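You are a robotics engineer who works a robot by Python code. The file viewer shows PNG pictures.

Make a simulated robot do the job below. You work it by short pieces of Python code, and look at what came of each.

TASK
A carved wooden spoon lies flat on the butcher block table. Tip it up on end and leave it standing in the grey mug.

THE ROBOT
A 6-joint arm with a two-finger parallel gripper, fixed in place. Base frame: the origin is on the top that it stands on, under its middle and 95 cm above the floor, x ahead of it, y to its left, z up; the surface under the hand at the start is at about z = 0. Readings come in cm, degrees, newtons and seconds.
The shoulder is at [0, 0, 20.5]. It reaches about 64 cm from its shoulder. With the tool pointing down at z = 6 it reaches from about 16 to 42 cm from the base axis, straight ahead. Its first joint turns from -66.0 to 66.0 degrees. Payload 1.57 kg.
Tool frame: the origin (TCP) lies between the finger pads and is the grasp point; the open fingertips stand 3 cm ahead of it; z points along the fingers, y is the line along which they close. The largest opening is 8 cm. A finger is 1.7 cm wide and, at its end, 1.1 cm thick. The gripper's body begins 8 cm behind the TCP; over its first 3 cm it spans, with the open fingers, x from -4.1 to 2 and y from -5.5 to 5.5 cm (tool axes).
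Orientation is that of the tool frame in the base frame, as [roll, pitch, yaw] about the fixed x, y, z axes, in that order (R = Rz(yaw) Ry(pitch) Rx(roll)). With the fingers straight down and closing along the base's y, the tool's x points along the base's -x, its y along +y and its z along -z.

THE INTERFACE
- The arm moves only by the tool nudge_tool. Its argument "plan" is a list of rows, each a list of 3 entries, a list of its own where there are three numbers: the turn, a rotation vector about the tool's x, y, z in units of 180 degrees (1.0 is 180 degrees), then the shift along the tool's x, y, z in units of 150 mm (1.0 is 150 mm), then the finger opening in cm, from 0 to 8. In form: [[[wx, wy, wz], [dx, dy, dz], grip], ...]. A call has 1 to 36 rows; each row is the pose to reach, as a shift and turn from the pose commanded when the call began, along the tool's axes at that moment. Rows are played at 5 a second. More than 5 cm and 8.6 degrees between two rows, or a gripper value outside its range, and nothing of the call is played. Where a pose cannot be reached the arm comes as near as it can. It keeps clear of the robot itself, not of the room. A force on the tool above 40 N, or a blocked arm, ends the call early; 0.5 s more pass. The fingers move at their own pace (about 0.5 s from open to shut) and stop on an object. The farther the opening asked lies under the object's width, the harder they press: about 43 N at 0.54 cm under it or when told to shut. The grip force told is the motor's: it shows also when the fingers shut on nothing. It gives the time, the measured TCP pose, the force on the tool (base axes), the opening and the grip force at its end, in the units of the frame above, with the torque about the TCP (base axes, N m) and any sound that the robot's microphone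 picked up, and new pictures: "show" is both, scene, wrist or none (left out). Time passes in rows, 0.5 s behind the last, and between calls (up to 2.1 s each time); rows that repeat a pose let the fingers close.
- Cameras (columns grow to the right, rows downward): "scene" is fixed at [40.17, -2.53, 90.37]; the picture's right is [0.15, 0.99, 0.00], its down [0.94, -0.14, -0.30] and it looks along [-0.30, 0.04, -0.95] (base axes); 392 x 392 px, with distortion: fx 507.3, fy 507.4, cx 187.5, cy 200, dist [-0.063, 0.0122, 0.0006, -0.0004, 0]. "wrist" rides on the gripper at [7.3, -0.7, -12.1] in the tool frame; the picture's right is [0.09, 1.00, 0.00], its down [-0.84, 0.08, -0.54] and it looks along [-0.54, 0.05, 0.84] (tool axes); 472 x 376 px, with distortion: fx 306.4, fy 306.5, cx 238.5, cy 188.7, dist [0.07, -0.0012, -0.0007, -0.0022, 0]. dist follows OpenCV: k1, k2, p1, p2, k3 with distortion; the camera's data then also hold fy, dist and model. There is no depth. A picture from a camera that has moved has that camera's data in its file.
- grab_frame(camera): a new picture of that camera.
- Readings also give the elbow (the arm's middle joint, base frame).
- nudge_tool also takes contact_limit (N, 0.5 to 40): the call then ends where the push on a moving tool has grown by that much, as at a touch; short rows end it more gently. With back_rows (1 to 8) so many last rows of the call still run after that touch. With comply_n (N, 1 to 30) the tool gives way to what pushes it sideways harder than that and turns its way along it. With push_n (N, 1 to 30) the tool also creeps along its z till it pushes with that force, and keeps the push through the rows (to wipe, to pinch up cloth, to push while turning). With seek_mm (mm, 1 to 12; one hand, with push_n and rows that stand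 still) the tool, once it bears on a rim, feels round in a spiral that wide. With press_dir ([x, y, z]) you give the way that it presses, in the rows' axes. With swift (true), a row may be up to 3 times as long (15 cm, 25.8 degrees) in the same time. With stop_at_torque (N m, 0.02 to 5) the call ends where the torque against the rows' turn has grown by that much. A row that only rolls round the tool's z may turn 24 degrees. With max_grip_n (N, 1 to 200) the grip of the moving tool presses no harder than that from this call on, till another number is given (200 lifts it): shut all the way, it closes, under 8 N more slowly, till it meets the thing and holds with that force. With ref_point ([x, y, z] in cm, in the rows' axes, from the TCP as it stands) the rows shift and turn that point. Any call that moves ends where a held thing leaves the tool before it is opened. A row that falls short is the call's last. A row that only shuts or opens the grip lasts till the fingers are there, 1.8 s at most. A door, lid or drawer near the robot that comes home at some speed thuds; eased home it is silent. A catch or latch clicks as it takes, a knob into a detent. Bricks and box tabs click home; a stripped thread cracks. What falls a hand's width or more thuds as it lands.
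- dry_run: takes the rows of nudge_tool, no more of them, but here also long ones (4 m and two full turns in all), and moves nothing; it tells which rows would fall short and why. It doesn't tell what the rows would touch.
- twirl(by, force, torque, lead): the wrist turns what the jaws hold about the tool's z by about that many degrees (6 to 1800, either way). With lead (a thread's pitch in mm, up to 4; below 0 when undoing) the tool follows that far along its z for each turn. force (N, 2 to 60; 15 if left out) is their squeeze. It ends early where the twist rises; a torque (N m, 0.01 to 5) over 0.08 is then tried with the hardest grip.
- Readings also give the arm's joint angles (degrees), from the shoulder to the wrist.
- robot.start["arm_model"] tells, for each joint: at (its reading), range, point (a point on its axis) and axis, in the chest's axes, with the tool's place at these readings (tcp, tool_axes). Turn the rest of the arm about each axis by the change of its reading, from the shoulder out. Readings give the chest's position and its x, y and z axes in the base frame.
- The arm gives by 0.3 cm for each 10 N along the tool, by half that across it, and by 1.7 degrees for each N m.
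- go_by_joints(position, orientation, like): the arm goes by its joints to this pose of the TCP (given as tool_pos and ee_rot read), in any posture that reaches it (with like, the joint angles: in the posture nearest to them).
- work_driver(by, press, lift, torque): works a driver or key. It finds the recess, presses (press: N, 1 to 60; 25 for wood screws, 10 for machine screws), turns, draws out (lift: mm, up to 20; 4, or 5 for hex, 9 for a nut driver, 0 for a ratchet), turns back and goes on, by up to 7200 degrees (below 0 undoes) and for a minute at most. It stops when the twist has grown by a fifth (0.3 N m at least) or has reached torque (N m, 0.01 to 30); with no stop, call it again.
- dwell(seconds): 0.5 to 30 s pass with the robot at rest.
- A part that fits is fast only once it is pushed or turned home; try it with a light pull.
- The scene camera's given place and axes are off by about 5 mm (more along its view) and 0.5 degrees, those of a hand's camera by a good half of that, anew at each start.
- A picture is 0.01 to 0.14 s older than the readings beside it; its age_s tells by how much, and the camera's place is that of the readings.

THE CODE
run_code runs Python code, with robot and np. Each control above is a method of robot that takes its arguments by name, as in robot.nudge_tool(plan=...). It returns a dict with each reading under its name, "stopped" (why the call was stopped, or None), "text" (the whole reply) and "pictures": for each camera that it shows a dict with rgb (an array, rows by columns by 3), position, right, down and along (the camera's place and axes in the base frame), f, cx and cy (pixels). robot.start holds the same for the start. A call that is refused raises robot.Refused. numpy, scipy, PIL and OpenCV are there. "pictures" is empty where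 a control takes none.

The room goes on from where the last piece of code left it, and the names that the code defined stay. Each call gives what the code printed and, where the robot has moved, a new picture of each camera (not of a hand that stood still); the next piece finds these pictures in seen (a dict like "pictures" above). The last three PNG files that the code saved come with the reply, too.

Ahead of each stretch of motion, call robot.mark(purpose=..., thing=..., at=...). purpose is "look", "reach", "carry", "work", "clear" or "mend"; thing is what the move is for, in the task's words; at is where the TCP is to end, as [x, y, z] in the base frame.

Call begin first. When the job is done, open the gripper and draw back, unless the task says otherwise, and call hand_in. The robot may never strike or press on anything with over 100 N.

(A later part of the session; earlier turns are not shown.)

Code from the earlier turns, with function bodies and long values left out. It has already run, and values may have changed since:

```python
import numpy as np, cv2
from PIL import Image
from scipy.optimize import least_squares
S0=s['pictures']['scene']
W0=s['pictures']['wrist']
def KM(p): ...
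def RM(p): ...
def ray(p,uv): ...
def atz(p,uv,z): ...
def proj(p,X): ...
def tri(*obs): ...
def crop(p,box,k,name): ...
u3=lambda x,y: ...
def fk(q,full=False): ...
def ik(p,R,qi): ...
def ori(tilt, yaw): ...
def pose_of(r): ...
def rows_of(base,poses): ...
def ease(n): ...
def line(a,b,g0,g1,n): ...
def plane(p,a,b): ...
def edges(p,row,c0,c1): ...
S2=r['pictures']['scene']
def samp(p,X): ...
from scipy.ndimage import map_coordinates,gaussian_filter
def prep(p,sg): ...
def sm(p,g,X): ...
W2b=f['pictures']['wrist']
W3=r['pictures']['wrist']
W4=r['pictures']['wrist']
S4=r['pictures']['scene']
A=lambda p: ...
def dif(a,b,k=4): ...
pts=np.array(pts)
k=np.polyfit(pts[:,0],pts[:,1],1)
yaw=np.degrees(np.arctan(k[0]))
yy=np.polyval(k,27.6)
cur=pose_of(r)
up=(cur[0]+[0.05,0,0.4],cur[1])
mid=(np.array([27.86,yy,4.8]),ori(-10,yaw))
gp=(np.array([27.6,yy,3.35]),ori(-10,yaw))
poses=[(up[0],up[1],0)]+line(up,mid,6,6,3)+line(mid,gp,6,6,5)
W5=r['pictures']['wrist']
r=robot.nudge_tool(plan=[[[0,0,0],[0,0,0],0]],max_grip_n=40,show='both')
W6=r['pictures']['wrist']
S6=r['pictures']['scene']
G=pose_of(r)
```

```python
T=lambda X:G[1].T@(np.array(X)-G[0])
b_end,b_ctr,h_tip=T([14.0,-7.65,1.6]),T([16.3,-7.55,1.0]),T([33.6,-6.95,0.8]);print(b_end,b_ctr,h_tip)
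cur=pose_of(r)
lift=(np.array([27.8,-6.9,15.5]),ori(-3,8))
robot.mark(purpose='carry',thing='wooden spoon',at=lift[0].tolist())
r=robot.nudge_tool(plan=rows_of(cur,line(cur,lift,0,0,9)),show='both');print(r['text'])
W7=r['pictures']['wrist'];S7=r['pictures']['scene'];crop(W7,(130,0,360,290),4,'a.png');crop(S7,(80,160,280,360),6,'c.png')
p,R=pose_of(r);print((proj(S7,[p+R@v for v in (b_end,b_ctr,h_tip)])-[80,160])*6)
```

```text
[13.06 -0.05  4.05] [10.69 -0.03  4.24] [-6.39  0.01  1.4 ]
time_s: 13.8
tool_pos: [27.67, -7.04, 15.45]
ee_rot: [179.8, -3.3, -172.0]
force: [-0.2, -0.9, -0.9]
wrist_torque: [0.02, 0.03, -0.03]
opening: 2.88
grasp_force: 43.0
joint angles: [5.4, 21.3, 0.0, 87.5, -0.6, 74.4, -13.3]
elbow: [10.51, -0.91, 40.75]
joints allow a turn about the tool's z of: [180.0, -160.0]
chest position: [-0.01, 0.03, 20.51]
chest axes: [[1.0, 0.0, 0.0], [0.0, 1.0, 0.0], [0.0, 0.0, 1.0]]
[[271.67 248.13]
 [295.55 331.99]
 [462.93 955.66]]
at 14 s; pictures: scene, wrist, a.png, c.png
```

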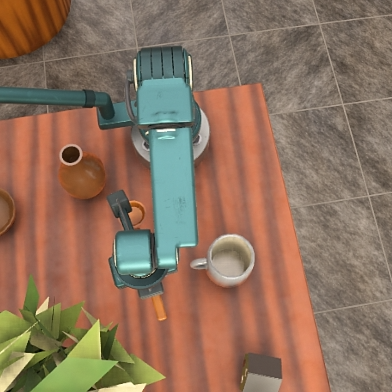

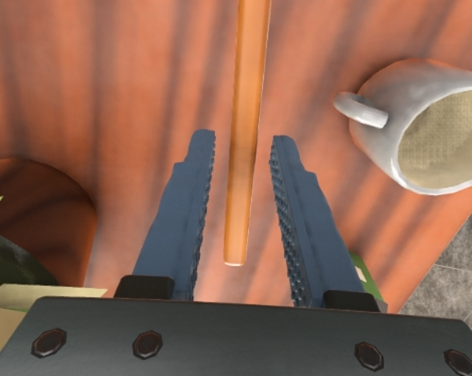

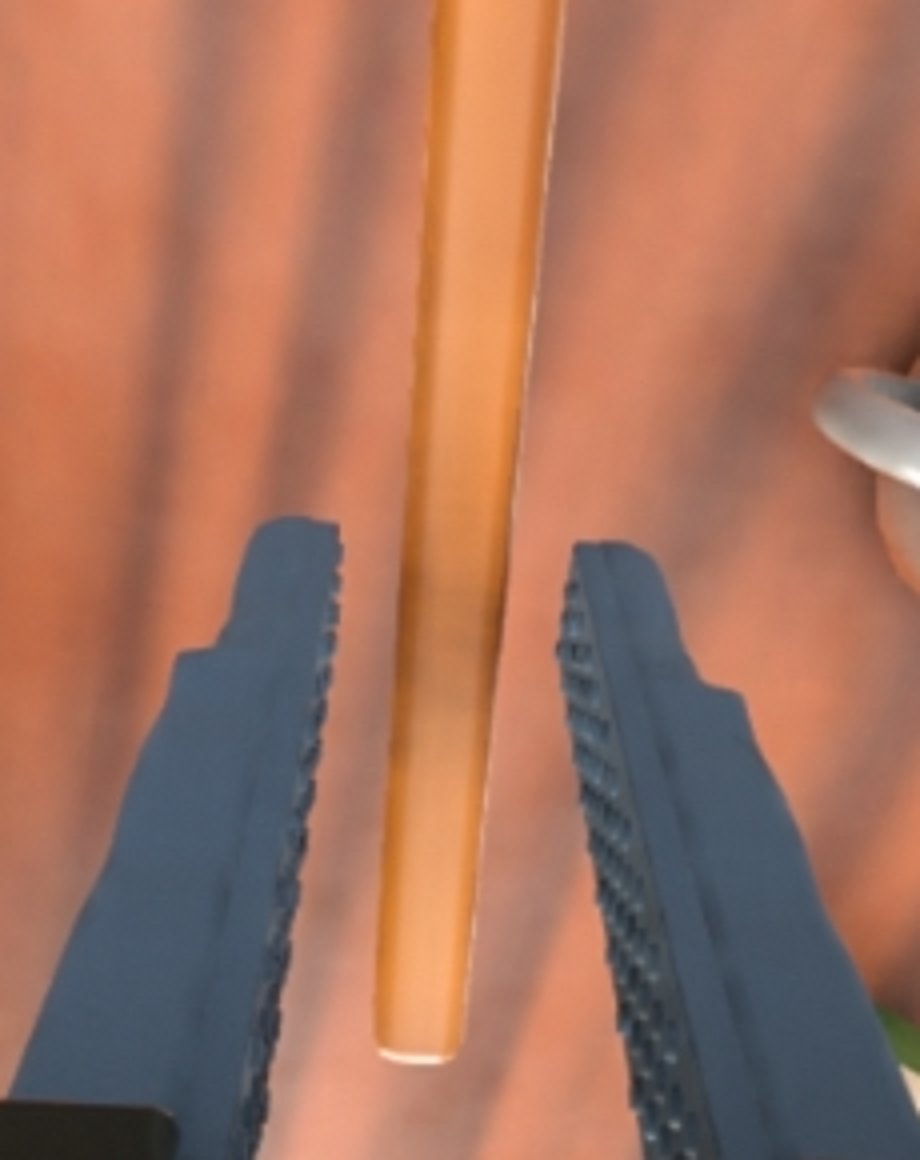

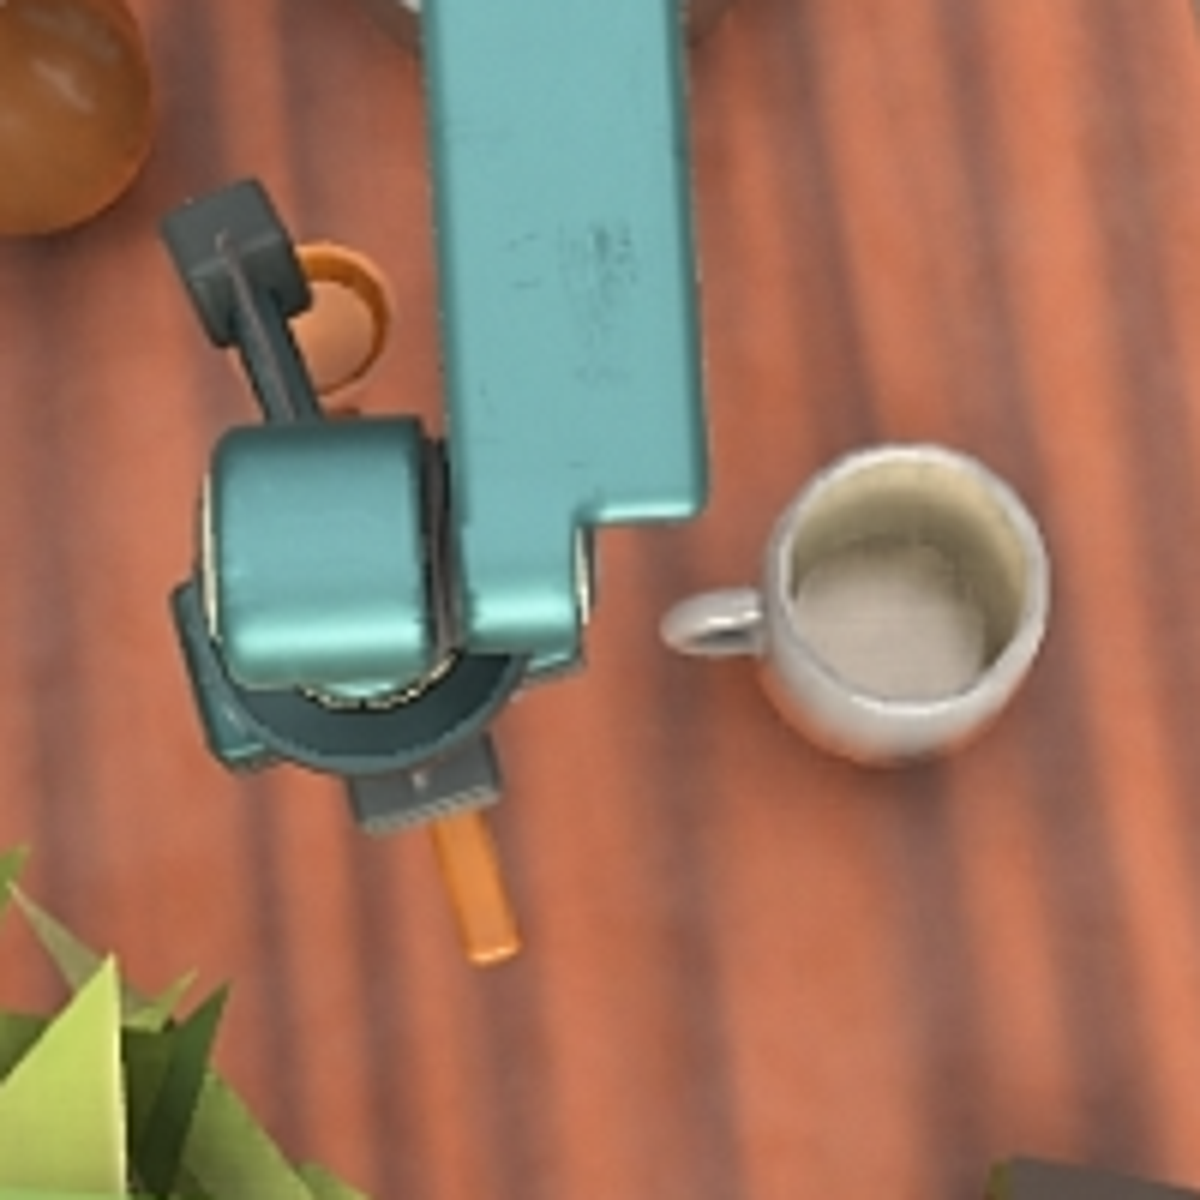

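```python
crop(W7,(322,45,472,205),7,'a.png')
cur=pose_of(r);q=np.array(r['joint angles'])
mug=np.array([25.4,6.4]);YAW=72;TL=68
dirh=np.array([np.cos(np.radians(YAW)),np.sin(np.radians(YAW))])
def carry(mug,n=24):
    Rf=ori(TL,YAW);pf=np.r_[mug-1.1*dirh,12.0]-Rf@b_end
    out=[]
    for u in ease(n):
        p=cur[0]+(pf-cur[0])*u;p[2]=cur[0][2]+(pf[2]-cur[0][2])*(1-(1-u)**2.5)
        out.append((p,ori(-3.3+(TL+3.3)*u,8+(YAW-8)*(1-(1-u)**1.3)),0))
    return out
poses=carry(mug)
for p,R,_ in poses:
    q,e=ik(p,R,q);print(p,'bowl',p+R@b_end,'wrist',p-21.4*R[:,2],'cam',p+R@[7.3,-.7,-12.1],q.round(0),round(e,2))
print(robot.dry_run(plan=rows_of(cur,poses+[(poses[-1][0]-[0,0,12],poses[-1][1],0)]))['text'])
```

```text
[27.66 -6.97 15.58] bowl [14.56 -8.96 12.2 ] wrist [28.74 -6.81 36.95] cam [21.16 -8.64 28.04] [  6.  21.   0.  88.  -1.  74. -14.] 0.0
[27.62 -6.77 15.94] bowl [14.63 -9.03 12.32] wrist [28.32 -6.66 37.33] cam [20.94 -8.62 28.28] [  5.  19.   0.  89.  -1.  74. -15.] 0.0
[27.57 -6.46 16.51] bowl [14.77 -9.13 12.51] wrist [27.66 -6.44 37.91] cam [20.61 -8.6  28.64] [  5.  17.   0.  90.  -0.  73. -17.] 0.0
[27.5  -6.04 17.23] bowl [14.99 -9.23 12.73] wrist [26.78 -6.22 38.62] cam [20.19 -8.6  29.07] [  5.  15.   0.  92.   1.  72. -19.] 0.0
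[27.41 -5.53 18.07] bowl [15.31 -9.32 12.96] wrist [25.74 -6.04 39.4 ] cam [19.72 -8.64 29.53] [  4.  12.   0.  93.   2.  71. -22.] 0.0
[27.31 -4.93 18.97] bowl [15.74 -9.35 13.18] wrist [24.58 -5.96 40.17] cam [19.25 -8.72 29.96] [  5.   9.   0.  95.   4.  70. -26.] 0.0
[27.2  -4.27 19.9 ] bowl [16.3  -9.3  13.36] wrist [23.36 -6.02 40.88] cam [18.81 -8.87 30.33] [  5.   5.   0.  96.   6.  69. -31.] 0.0
[27.07 -3.54 20.82] bowl [16.97 -9.13 13.49] wrist [22.15 -6.23 41.47] cam [18.45 -9.06 30.59] [  6.   3.   0.  97.   9.  68. -37.] 0.0
[26.94 -2.77 21.7 ] bowl [17.75 -8.8  13.56] wrist [21.02 -6.61 41.9 ] cam [18.19 -9.28 30.71] [  7.   0.   0.  98.  13.  68. -44.] 0.0
[26.8  -1.97 22.5 ] bowl [18.6  -8.29 13.57] wrist [20.01 -7.15 42.12] cam [18.07 -9.51 30.68] [  9.  -2.   0.  98.  18.  68. -51.] 0.0
[26.66 -1.14 23.21] bowl [19.49 -7.59 13.52] wrist [19.18 -7.8  42.13] cam [18.08 -9.72 30.49] [ 12.  -3.   0.  99.  24.  69. -59.] 0.0
[26.52 -0.3  23.83] bowl [20.4  -6.71 13.42] wrist [18.56 -8.53 41.91] cam [18.24 -9.88 30.14] [ 15.  -4.   0.  99.  30.  70. -67.] 0.0
[26.37  0.55 24.34] bowl [21.26 -5.65 13.27] wrist [18.16 -9.29 41.47] cam [18.52 -9.95 29.65] [ 18.  -4.   0.  99.  36.  73. -75.] 0.0
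[26.23  1.37 24.74] bowl [22.07 -4.45 13.09] wrist [ 17.96 -10.03  40.85] cam [18.89 -9.93 29.04] [ 21.  -3.   0.  99.  41.  75. -83.] 0.0
[26.09  2.18 25.05] bowl [22.78 -3.15 12.9 ] wrist [ 17.94 -10.7   40.07] cam [19.33 -9.81 28.34] [ 23.  -2.   0. 100.  46.  78. -89.] 0.0
[25.96  2.95 25.28] bowl [23.38 -1.79 12.71] wrist [ 18.05 -11.27  39.17] cam [19.8  -9.57 27.58] [ 25.  -0.   0. 100.  50.  81. -95.] 0.0
[25.84  3.68 25.43] bowl [23.88 -0.43 12.54] wrist [ 18.26 -11.73  38.21] cam [20.26 -9.25 26.8 ] [  26.    1.    0.  101.   54.   83. -100.] 0.0
[25.72  4.34 25.53] bowl [24.26  0.89 12.38] wrist [ 18.51 -12.06  37.23] cam [20.68 -8.87 26.03] [  27.    3.    0.  101.   57.   85. -104.] 0.0
[25.62  4.94 25.58] bowl [24.55  2.11 12.25] wrist [ 18.76 -12.28  36.28] cam [21.04 -8.45 25.31] [  28.    5.    0.  102.   60.   87. -108.] 0.0
[25.53  5.45 25.61] bowl [24.76  3.19 12.15] wrist [ 18.97 -12.4   35.42] cam [21.33 -8.03 24.67] [  28.    6.    0.  103.   62.   88. -110.] 0.0
[25.46  5.87 25.62] bowl [24.9   4.09 12.08] wrist [ 19.13 -12.45  34.69] cam [21.53 -7.64 24.14] [  29.    7.    0.  104.   63.   89. -113.] 0.0
[25.41  6.18 25.63] bowl [24.99  4.77 12.03] wrist [ 19.21 -12.45  34.13] cam [21.65 -7.33 23.73] [  29.    8.    0.  104.   65.   90. -114.] 0.0
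[25.37  6.38 25.63] bowl [25.04  5.2  12.01] wrist [ 19.24 -12.43  33.77] cam [21.71 -7.12 23.48] [  29.    8.    0.  105.   65.   90. -115.] 0.0
[25.36  6.45 25.63] bowl [25.06  5.35 12.  ] wrist [ 19.23 -12.42  33.64] cam [21.72 -7.04 23.39] [  29.    9.    0.  105.   66.   90. -116.] 0.0
every row is in reach
at 14 s; pictures: scene, wrist, a.png
```

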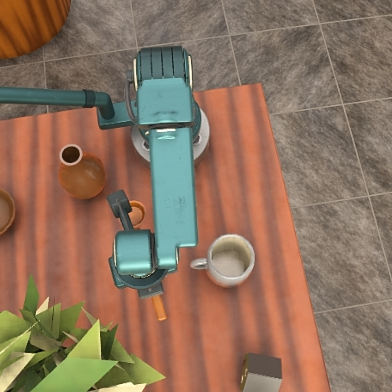

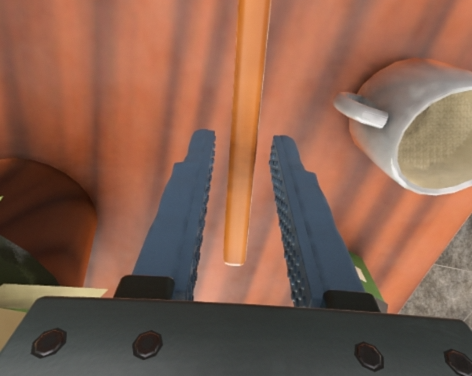

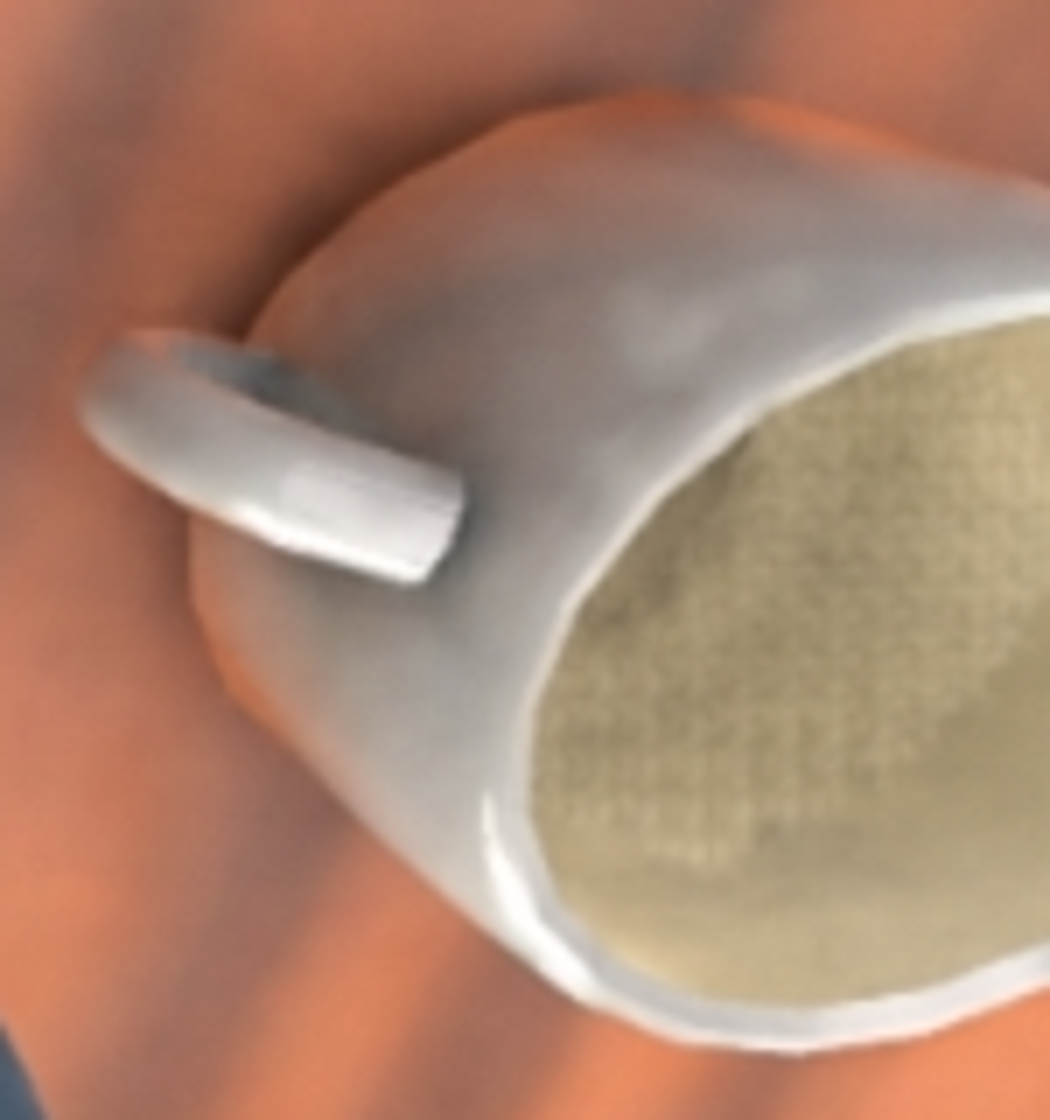

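```python
obs=[(W0,(110+(u+.5)/6-.5,(v+.5)/6-.5)) for u,v in [(965,460),(1145,650),(945,835),(762,640)]]+[(W7,(322+(u+.5)/7-.5,45+(v+.5)/7-.5)) for u,v in [(1040,318),(905,345),(750,425),(580,605),(535,800),(620,965),(790,1005),(1040,945)]]
fit=least_squares(lambda x:[np.linalg.norm(atz(p,uv,x[2])[:2]-x[:2])-x[3] for p,uv in obs],[25.4,6.5,9.2,3.2]);print(fit.x,fit.fun)
assert np.linalg.norm(fit.x[:2]-mug)<.7 and fit.x[2]<10.3
mug=fit.x[:2];poses=carry(mug,22)
robot.mark(purpose='carry',thing='wooden spoon',at=poses[-1][0].tolist())
r=robot.nudge_tool(plan=rows_of(cur,poses),show='both');print(r['text'])
W8=r['pictures']['wrist'];S8=r['pictures']['scene'];crop(S8,(170,200,290,320),9,'c.png')
p,R=pose_of(r);print([p+R@v for v in (b_end,b_ctr,h_tip)],(proj(S8,[p+R@v for v in (b_end,b_ctr,h_tip)]+[fit.x[:3]])-[170,200]+.5)*9)
```

```text
[25.59  6.67  8.69  3.35] [-0.11 -0.01 -0.01 -0.03  0.04  0.05  0.04  0.02 -0.06  0.03 -0.03  0.05]
time_s: 18.5
tool_pos: [25.62, 6.86, 25.49]
ee_rot: [-179.5, 68.0, -107.7]
force: [1.0, 0.2, -0.9]
wrist_torque: [0.0, 0.02, 0.0]
opening: 2.88
grasp_force: 43.4
joint angles: [27.6, 8.4, 0.0, 105.5, 66.2, 89.3, -115.7]
elbow: [4.99, -2.6, 42.71]
joints allow a turn about the tool's z of: [280.0, -50.0]
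chest position: [-0.01, 0.03, 20.51]
chest axes: [[1.0, 0.0, 0.0], [0.0, 1.0, 0.0], [0.0, 0.0, 1.0]]
[array([25.36,  5.75, 11.86]), array([25.66,  6.77, 13.99]), array([26.74, 10.38, 30.89])] [[507.7  490.36]
 [578.72 474.14]
 [965.81 259.19]
 [546.92 530.67]]
at 18 s; pictures: scene, wrist, c.png
```

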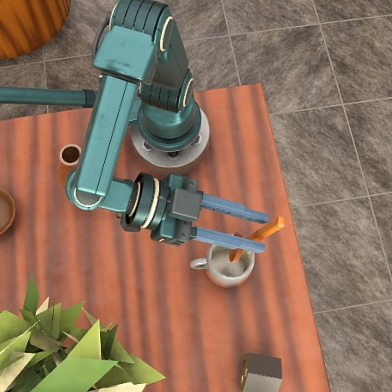

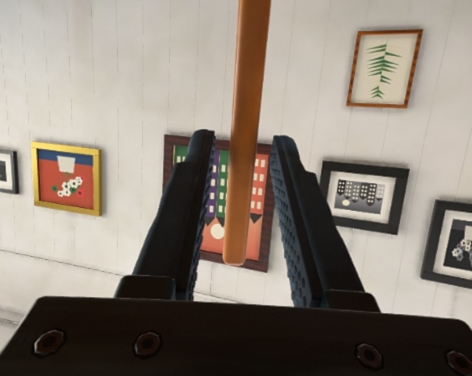

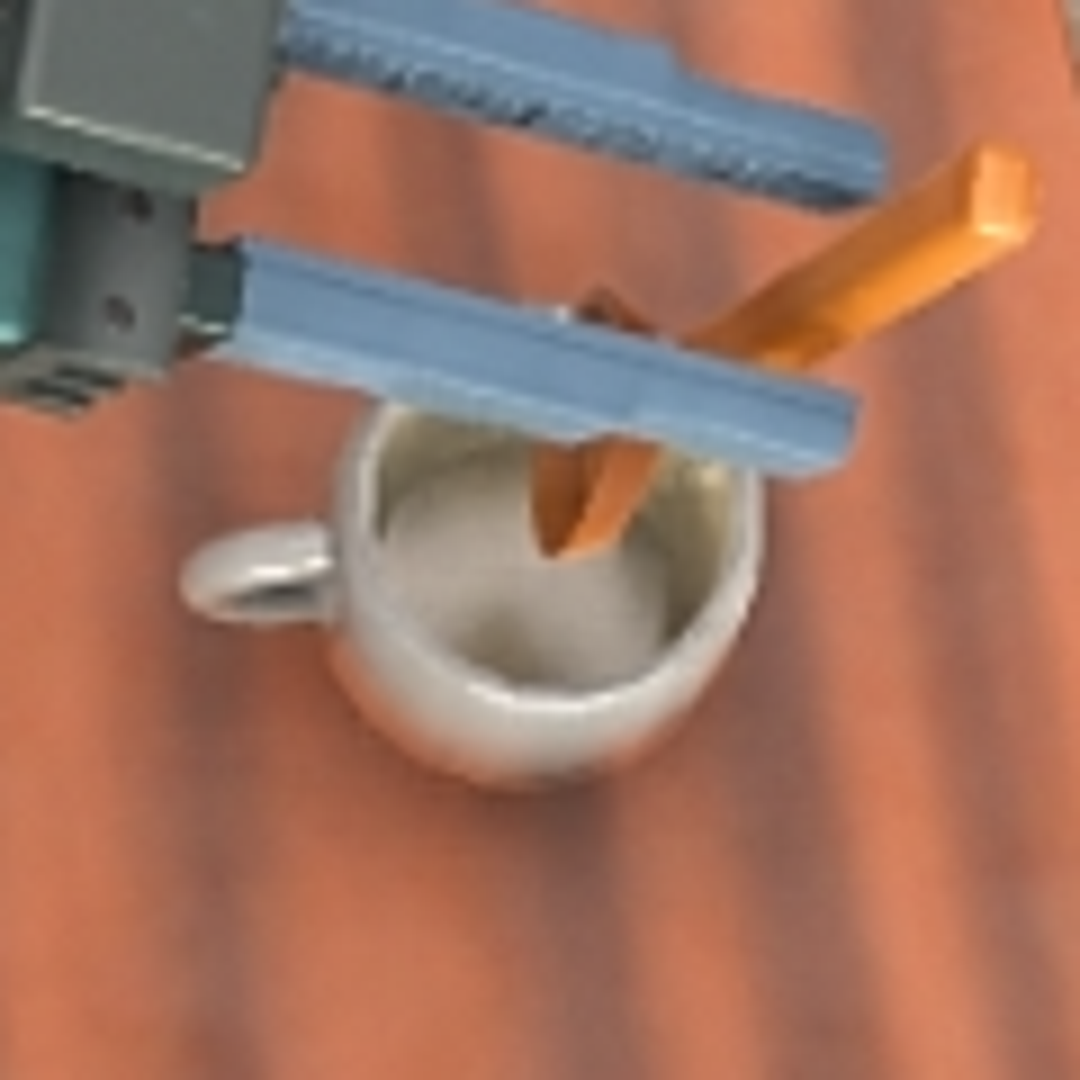

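```python
c9=lambda u,v:(170+(u+.5)/9-.5,200+(v+.5)/9-.5)
a,b=atz(S8,c9(553,557),14.2),atz(S8,c9(603,288),14.2);print(a,b,(a+b)/2,'model',p+R@T([16.3,-7.55,1.7]))
print('tip',atz(S8,c9(1003,190),30.9),p+R@h_tip)
print('finger',atz(S8,c9(868,275),25.1),p+R@[-.85,0,3])
P=np.array([atz(S0,(180+(u+.5)/10-.5,220+(v+.5)/10-.5),8.8)[:2] for u,v in [(520,170),(710,370),(515,565),(320,365)]])
print(least_squares(lambda x:np.linalg.norm(P-x[:2],axis=1)-x[2],[25,6,3]).x)
```

```text
[27.05  6.08 14.2 ] [22.57  7.72 14.2 ] [24.81  6.9  14.2 ] model [25.44  6.12 14.14]
tip [25.88 11.07 30.9 ] [26.74 10.38 30.89]
finger [25.47 10.16 25.1 ] [26.59  9.81 25.15]
[25.24  6.85  3.23]
at 18 s; pictures: none, as the robot has not moved
```

```python
cur=pose_of(r)
dz=np.cumsum([.3,.5,1,1,1,1,1,1,1,1,.5,.5,.4,.3,.25,.25,.25,.25,.25])
poses=[(cur[0]+np.r_[np.array([.15,-.5])*min(1,d/2.5),-d],cur[1],0) for d in dz]
robot.mark(purpose='carry',thing='wooden spoon',at=poses[-1][0].tolist())
r=robot.nudge_tool(plan=rows_of(cur,poses),contact_limit=3,show='both');print(r['text'])
W9=r['pictures']['wrist'];S9=r['pictures']['scene'];crop(S9,(170,200,290,320),9,'c.png')
p,R=pose_of(r);print([p+R@v for v in (b_end,b_ctr,h_tip)])
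```

```text
time_s: 24.4
tool_pos: [25.89, 6.32, 14.39]
ee_rot: [-179.6, 68.0, -107.8]
force: [0.1, 0.3, 1.4]
wrist_torque: [-0.02, 0.0, 0.0]
opening: 2.88
grasp_force: 43.0
joint angles: [28.8, 29.5, 0.0, 115.3, 68.7, 78.0, -144.8]
elbow: [11.68, -6.46, 39.21]
joints allow a turn about the tool's z of: [310.0, -20.0]
chest position: [-0.01, 0.03, 20.51]
chest axes: [[1.0, 0.0, 0.0], [0.0, 1.0, 0.0], [0.0, 0.0, 1.0]]
stopped in row 19: the force on the tool changed by as much as was asked; the commanded pose now lies on the row's line, as far along as the tool got
[array([25.62,  5.21,  0.76]), array([25.92,  6.23,  2.89]), array([27.02,  9.84, 19.79])]
at 24 s; pictures: scene, wrist, c.png
```

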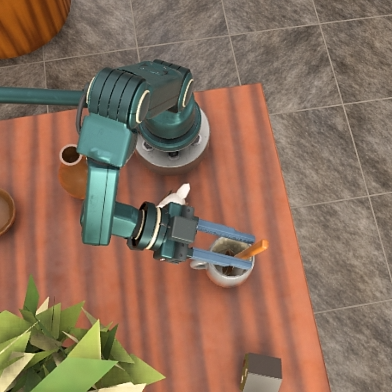

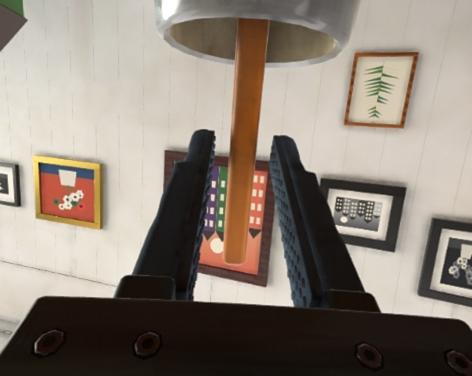

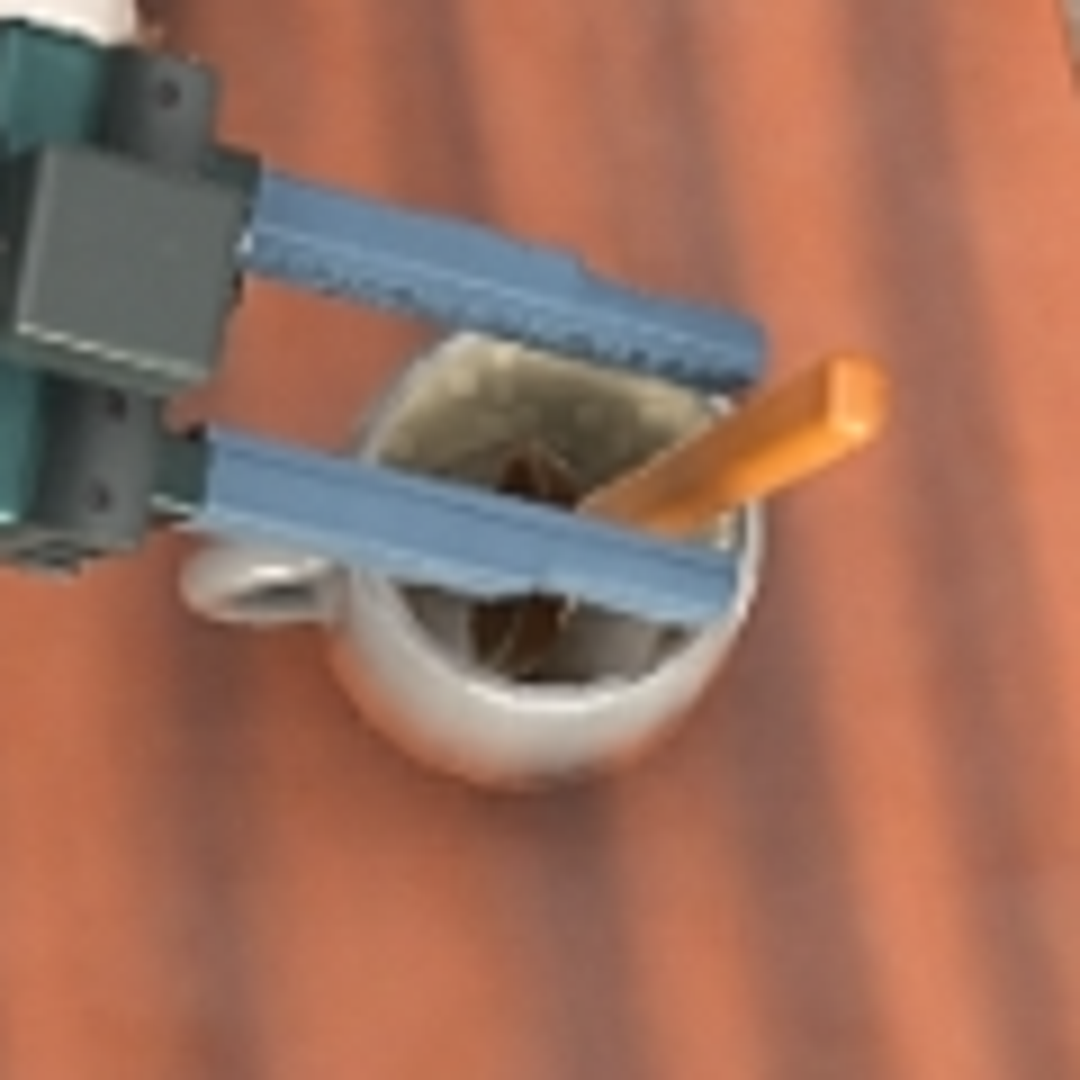

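```python
cur=pose_of(r)
back=(cur[0]-7.5*cur[1][:,2]+[0,0,6],cur[1])
poses=[(cur[0],cur[1],3.6),(cur[0],cur[1],6)]+line(cur,back,7,8,8)
rows=rows_of(cur,poses);d=robot.dry_run(plan=rows)['text'];print(d);assert 'every row' in d
robot.mark(purpose='clear',thing='wooden spoon',at=back[0].tolist())
r=robot.nudge_tool(plan=rows,show='both');print(r['text'])
W10=r['pictures']['wrist'];S10=r['pictures']['scene'];crop(S10,(170,200,290,320),9,'c.png')
```

```text
every row is in reach
time_s: 27.3
tool_pos: [23.65, -0.19, 23.32]
ee_rot: [-179.6, 67.7, -107.3]
force: [0.5, -0.4, 1.0]
wrist_torque: [0.0, 0.06, 0.01]
opening: 7.86
grasp_force: 0.1
joint angles: [42.7, 18.0, 0.0, 99.6, 58.5, 99.8, -125.5]
elbow: [6.79, -6.35, 41.34]
joints allow a turn about the tool's z of: [290.0, -40.0]
chest position: [-0.01, 0.03, 20.51]
chest axes: [[1.0, 0.0, 0.0], [0.0, 1.0, 0.0], [0.0, 0.0, 1.0]]
at 27 s; pictures: scene, wrist, c.png
```

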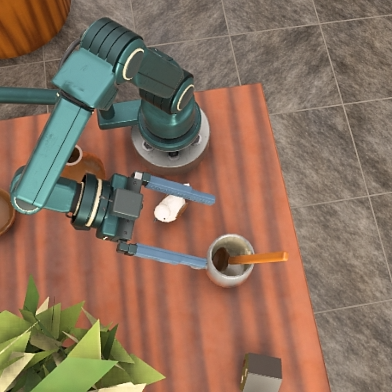

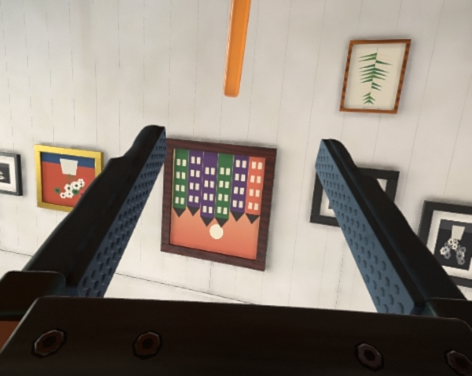

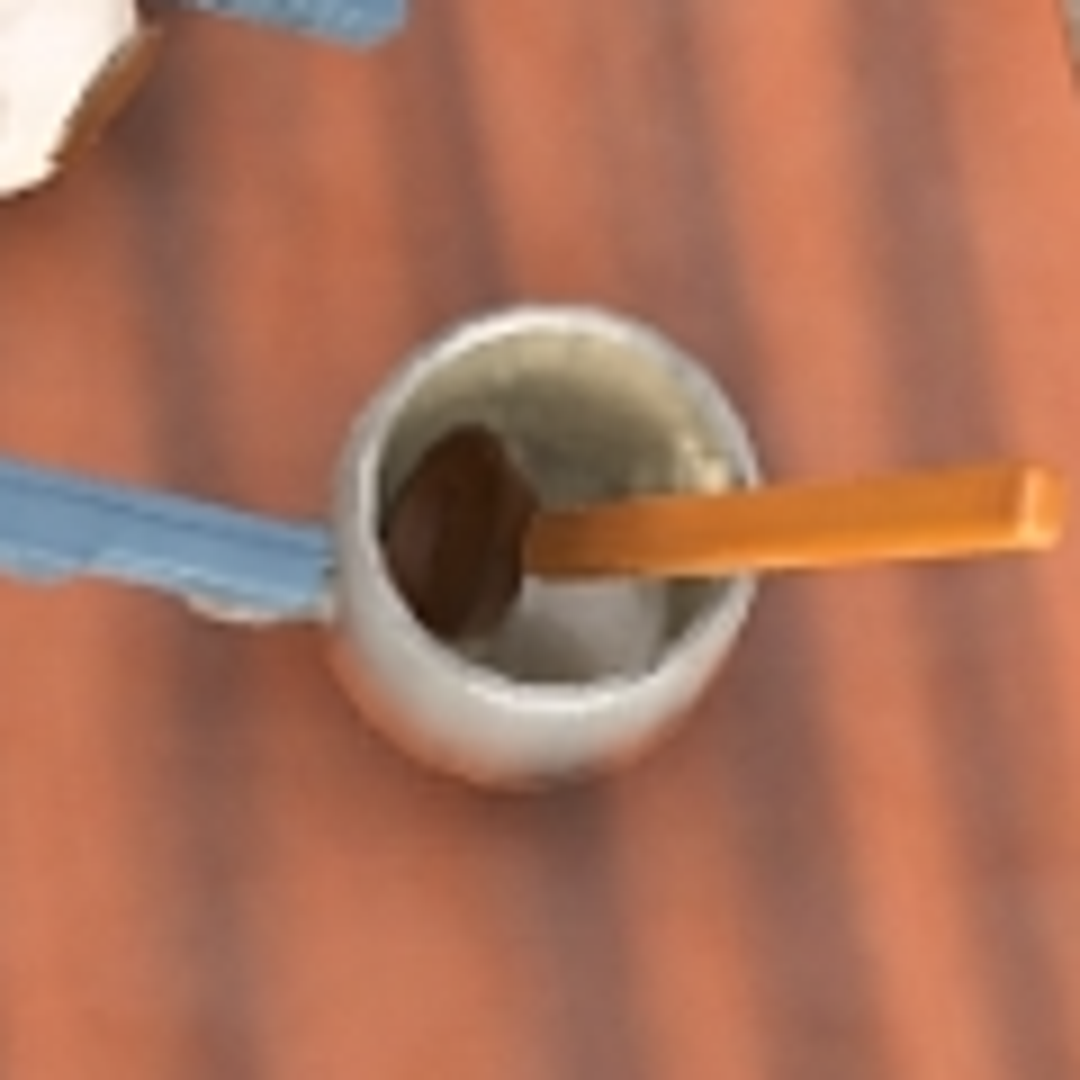

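```python
robot.dwell(seconds=1.5)
S11=robot.grab_frame(camera='scene')['pictures']['scene'];W11=robot.grab_frame(camera='wrist')['pictures']['wrist']
tip,e=tri((S10,c9(1040,508)),(W10,(231,95)));be=atz(S10,c9(455,540),2.7);v=tip-be
print(tip,e,be,np.linalg.norm(v),np.degrees(np.arccos(v[2]/np.linalg.norm(v))))
Image.fromarray(np.hstack([dif(S0,S11,3),dif(S10,S11,3)])).resize((1568,784),Image.BICUBIC).save('b.png')
Image.fromarray(dif(W10,W11)).save('a.png')
```

```text
[28.41 13.42 18.07] [np.float64(0.3370443416536204), np.float64(0.3370443416536198)] [24.46  5.55  2.7 ] 17.71075592053391 29.81475180611508
at 29 s; pictures: scene, wrist, b.png, a.png
```

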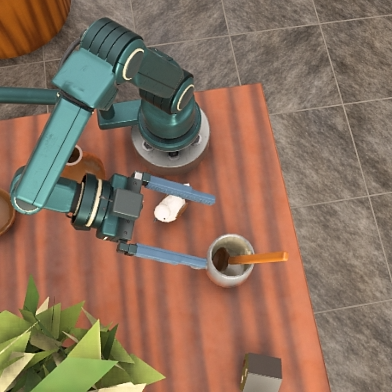

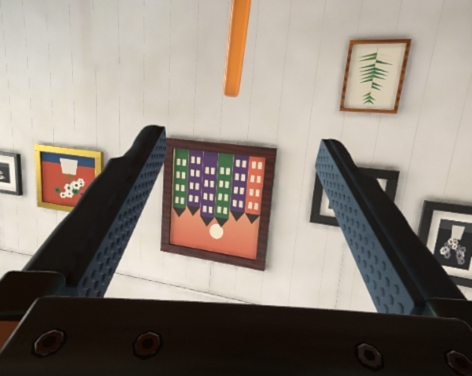

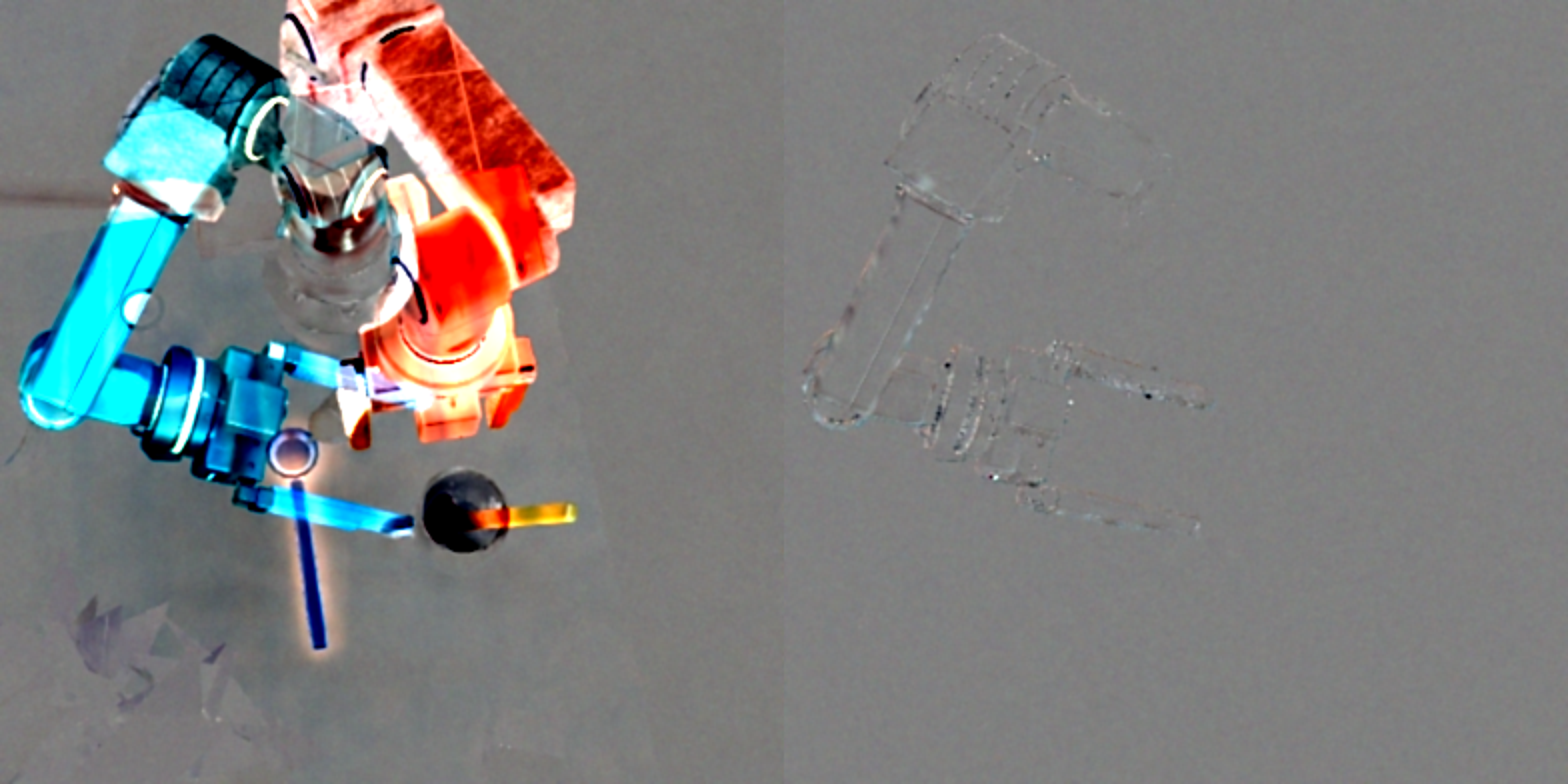

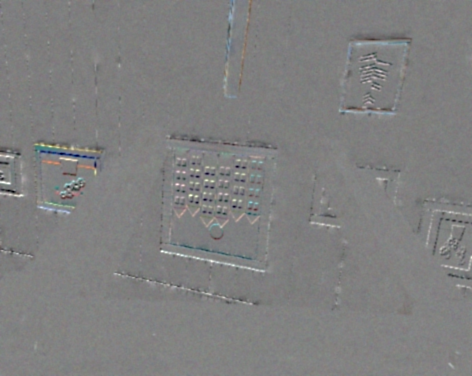

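Request:
hand_in()

```text
Handed in.
```

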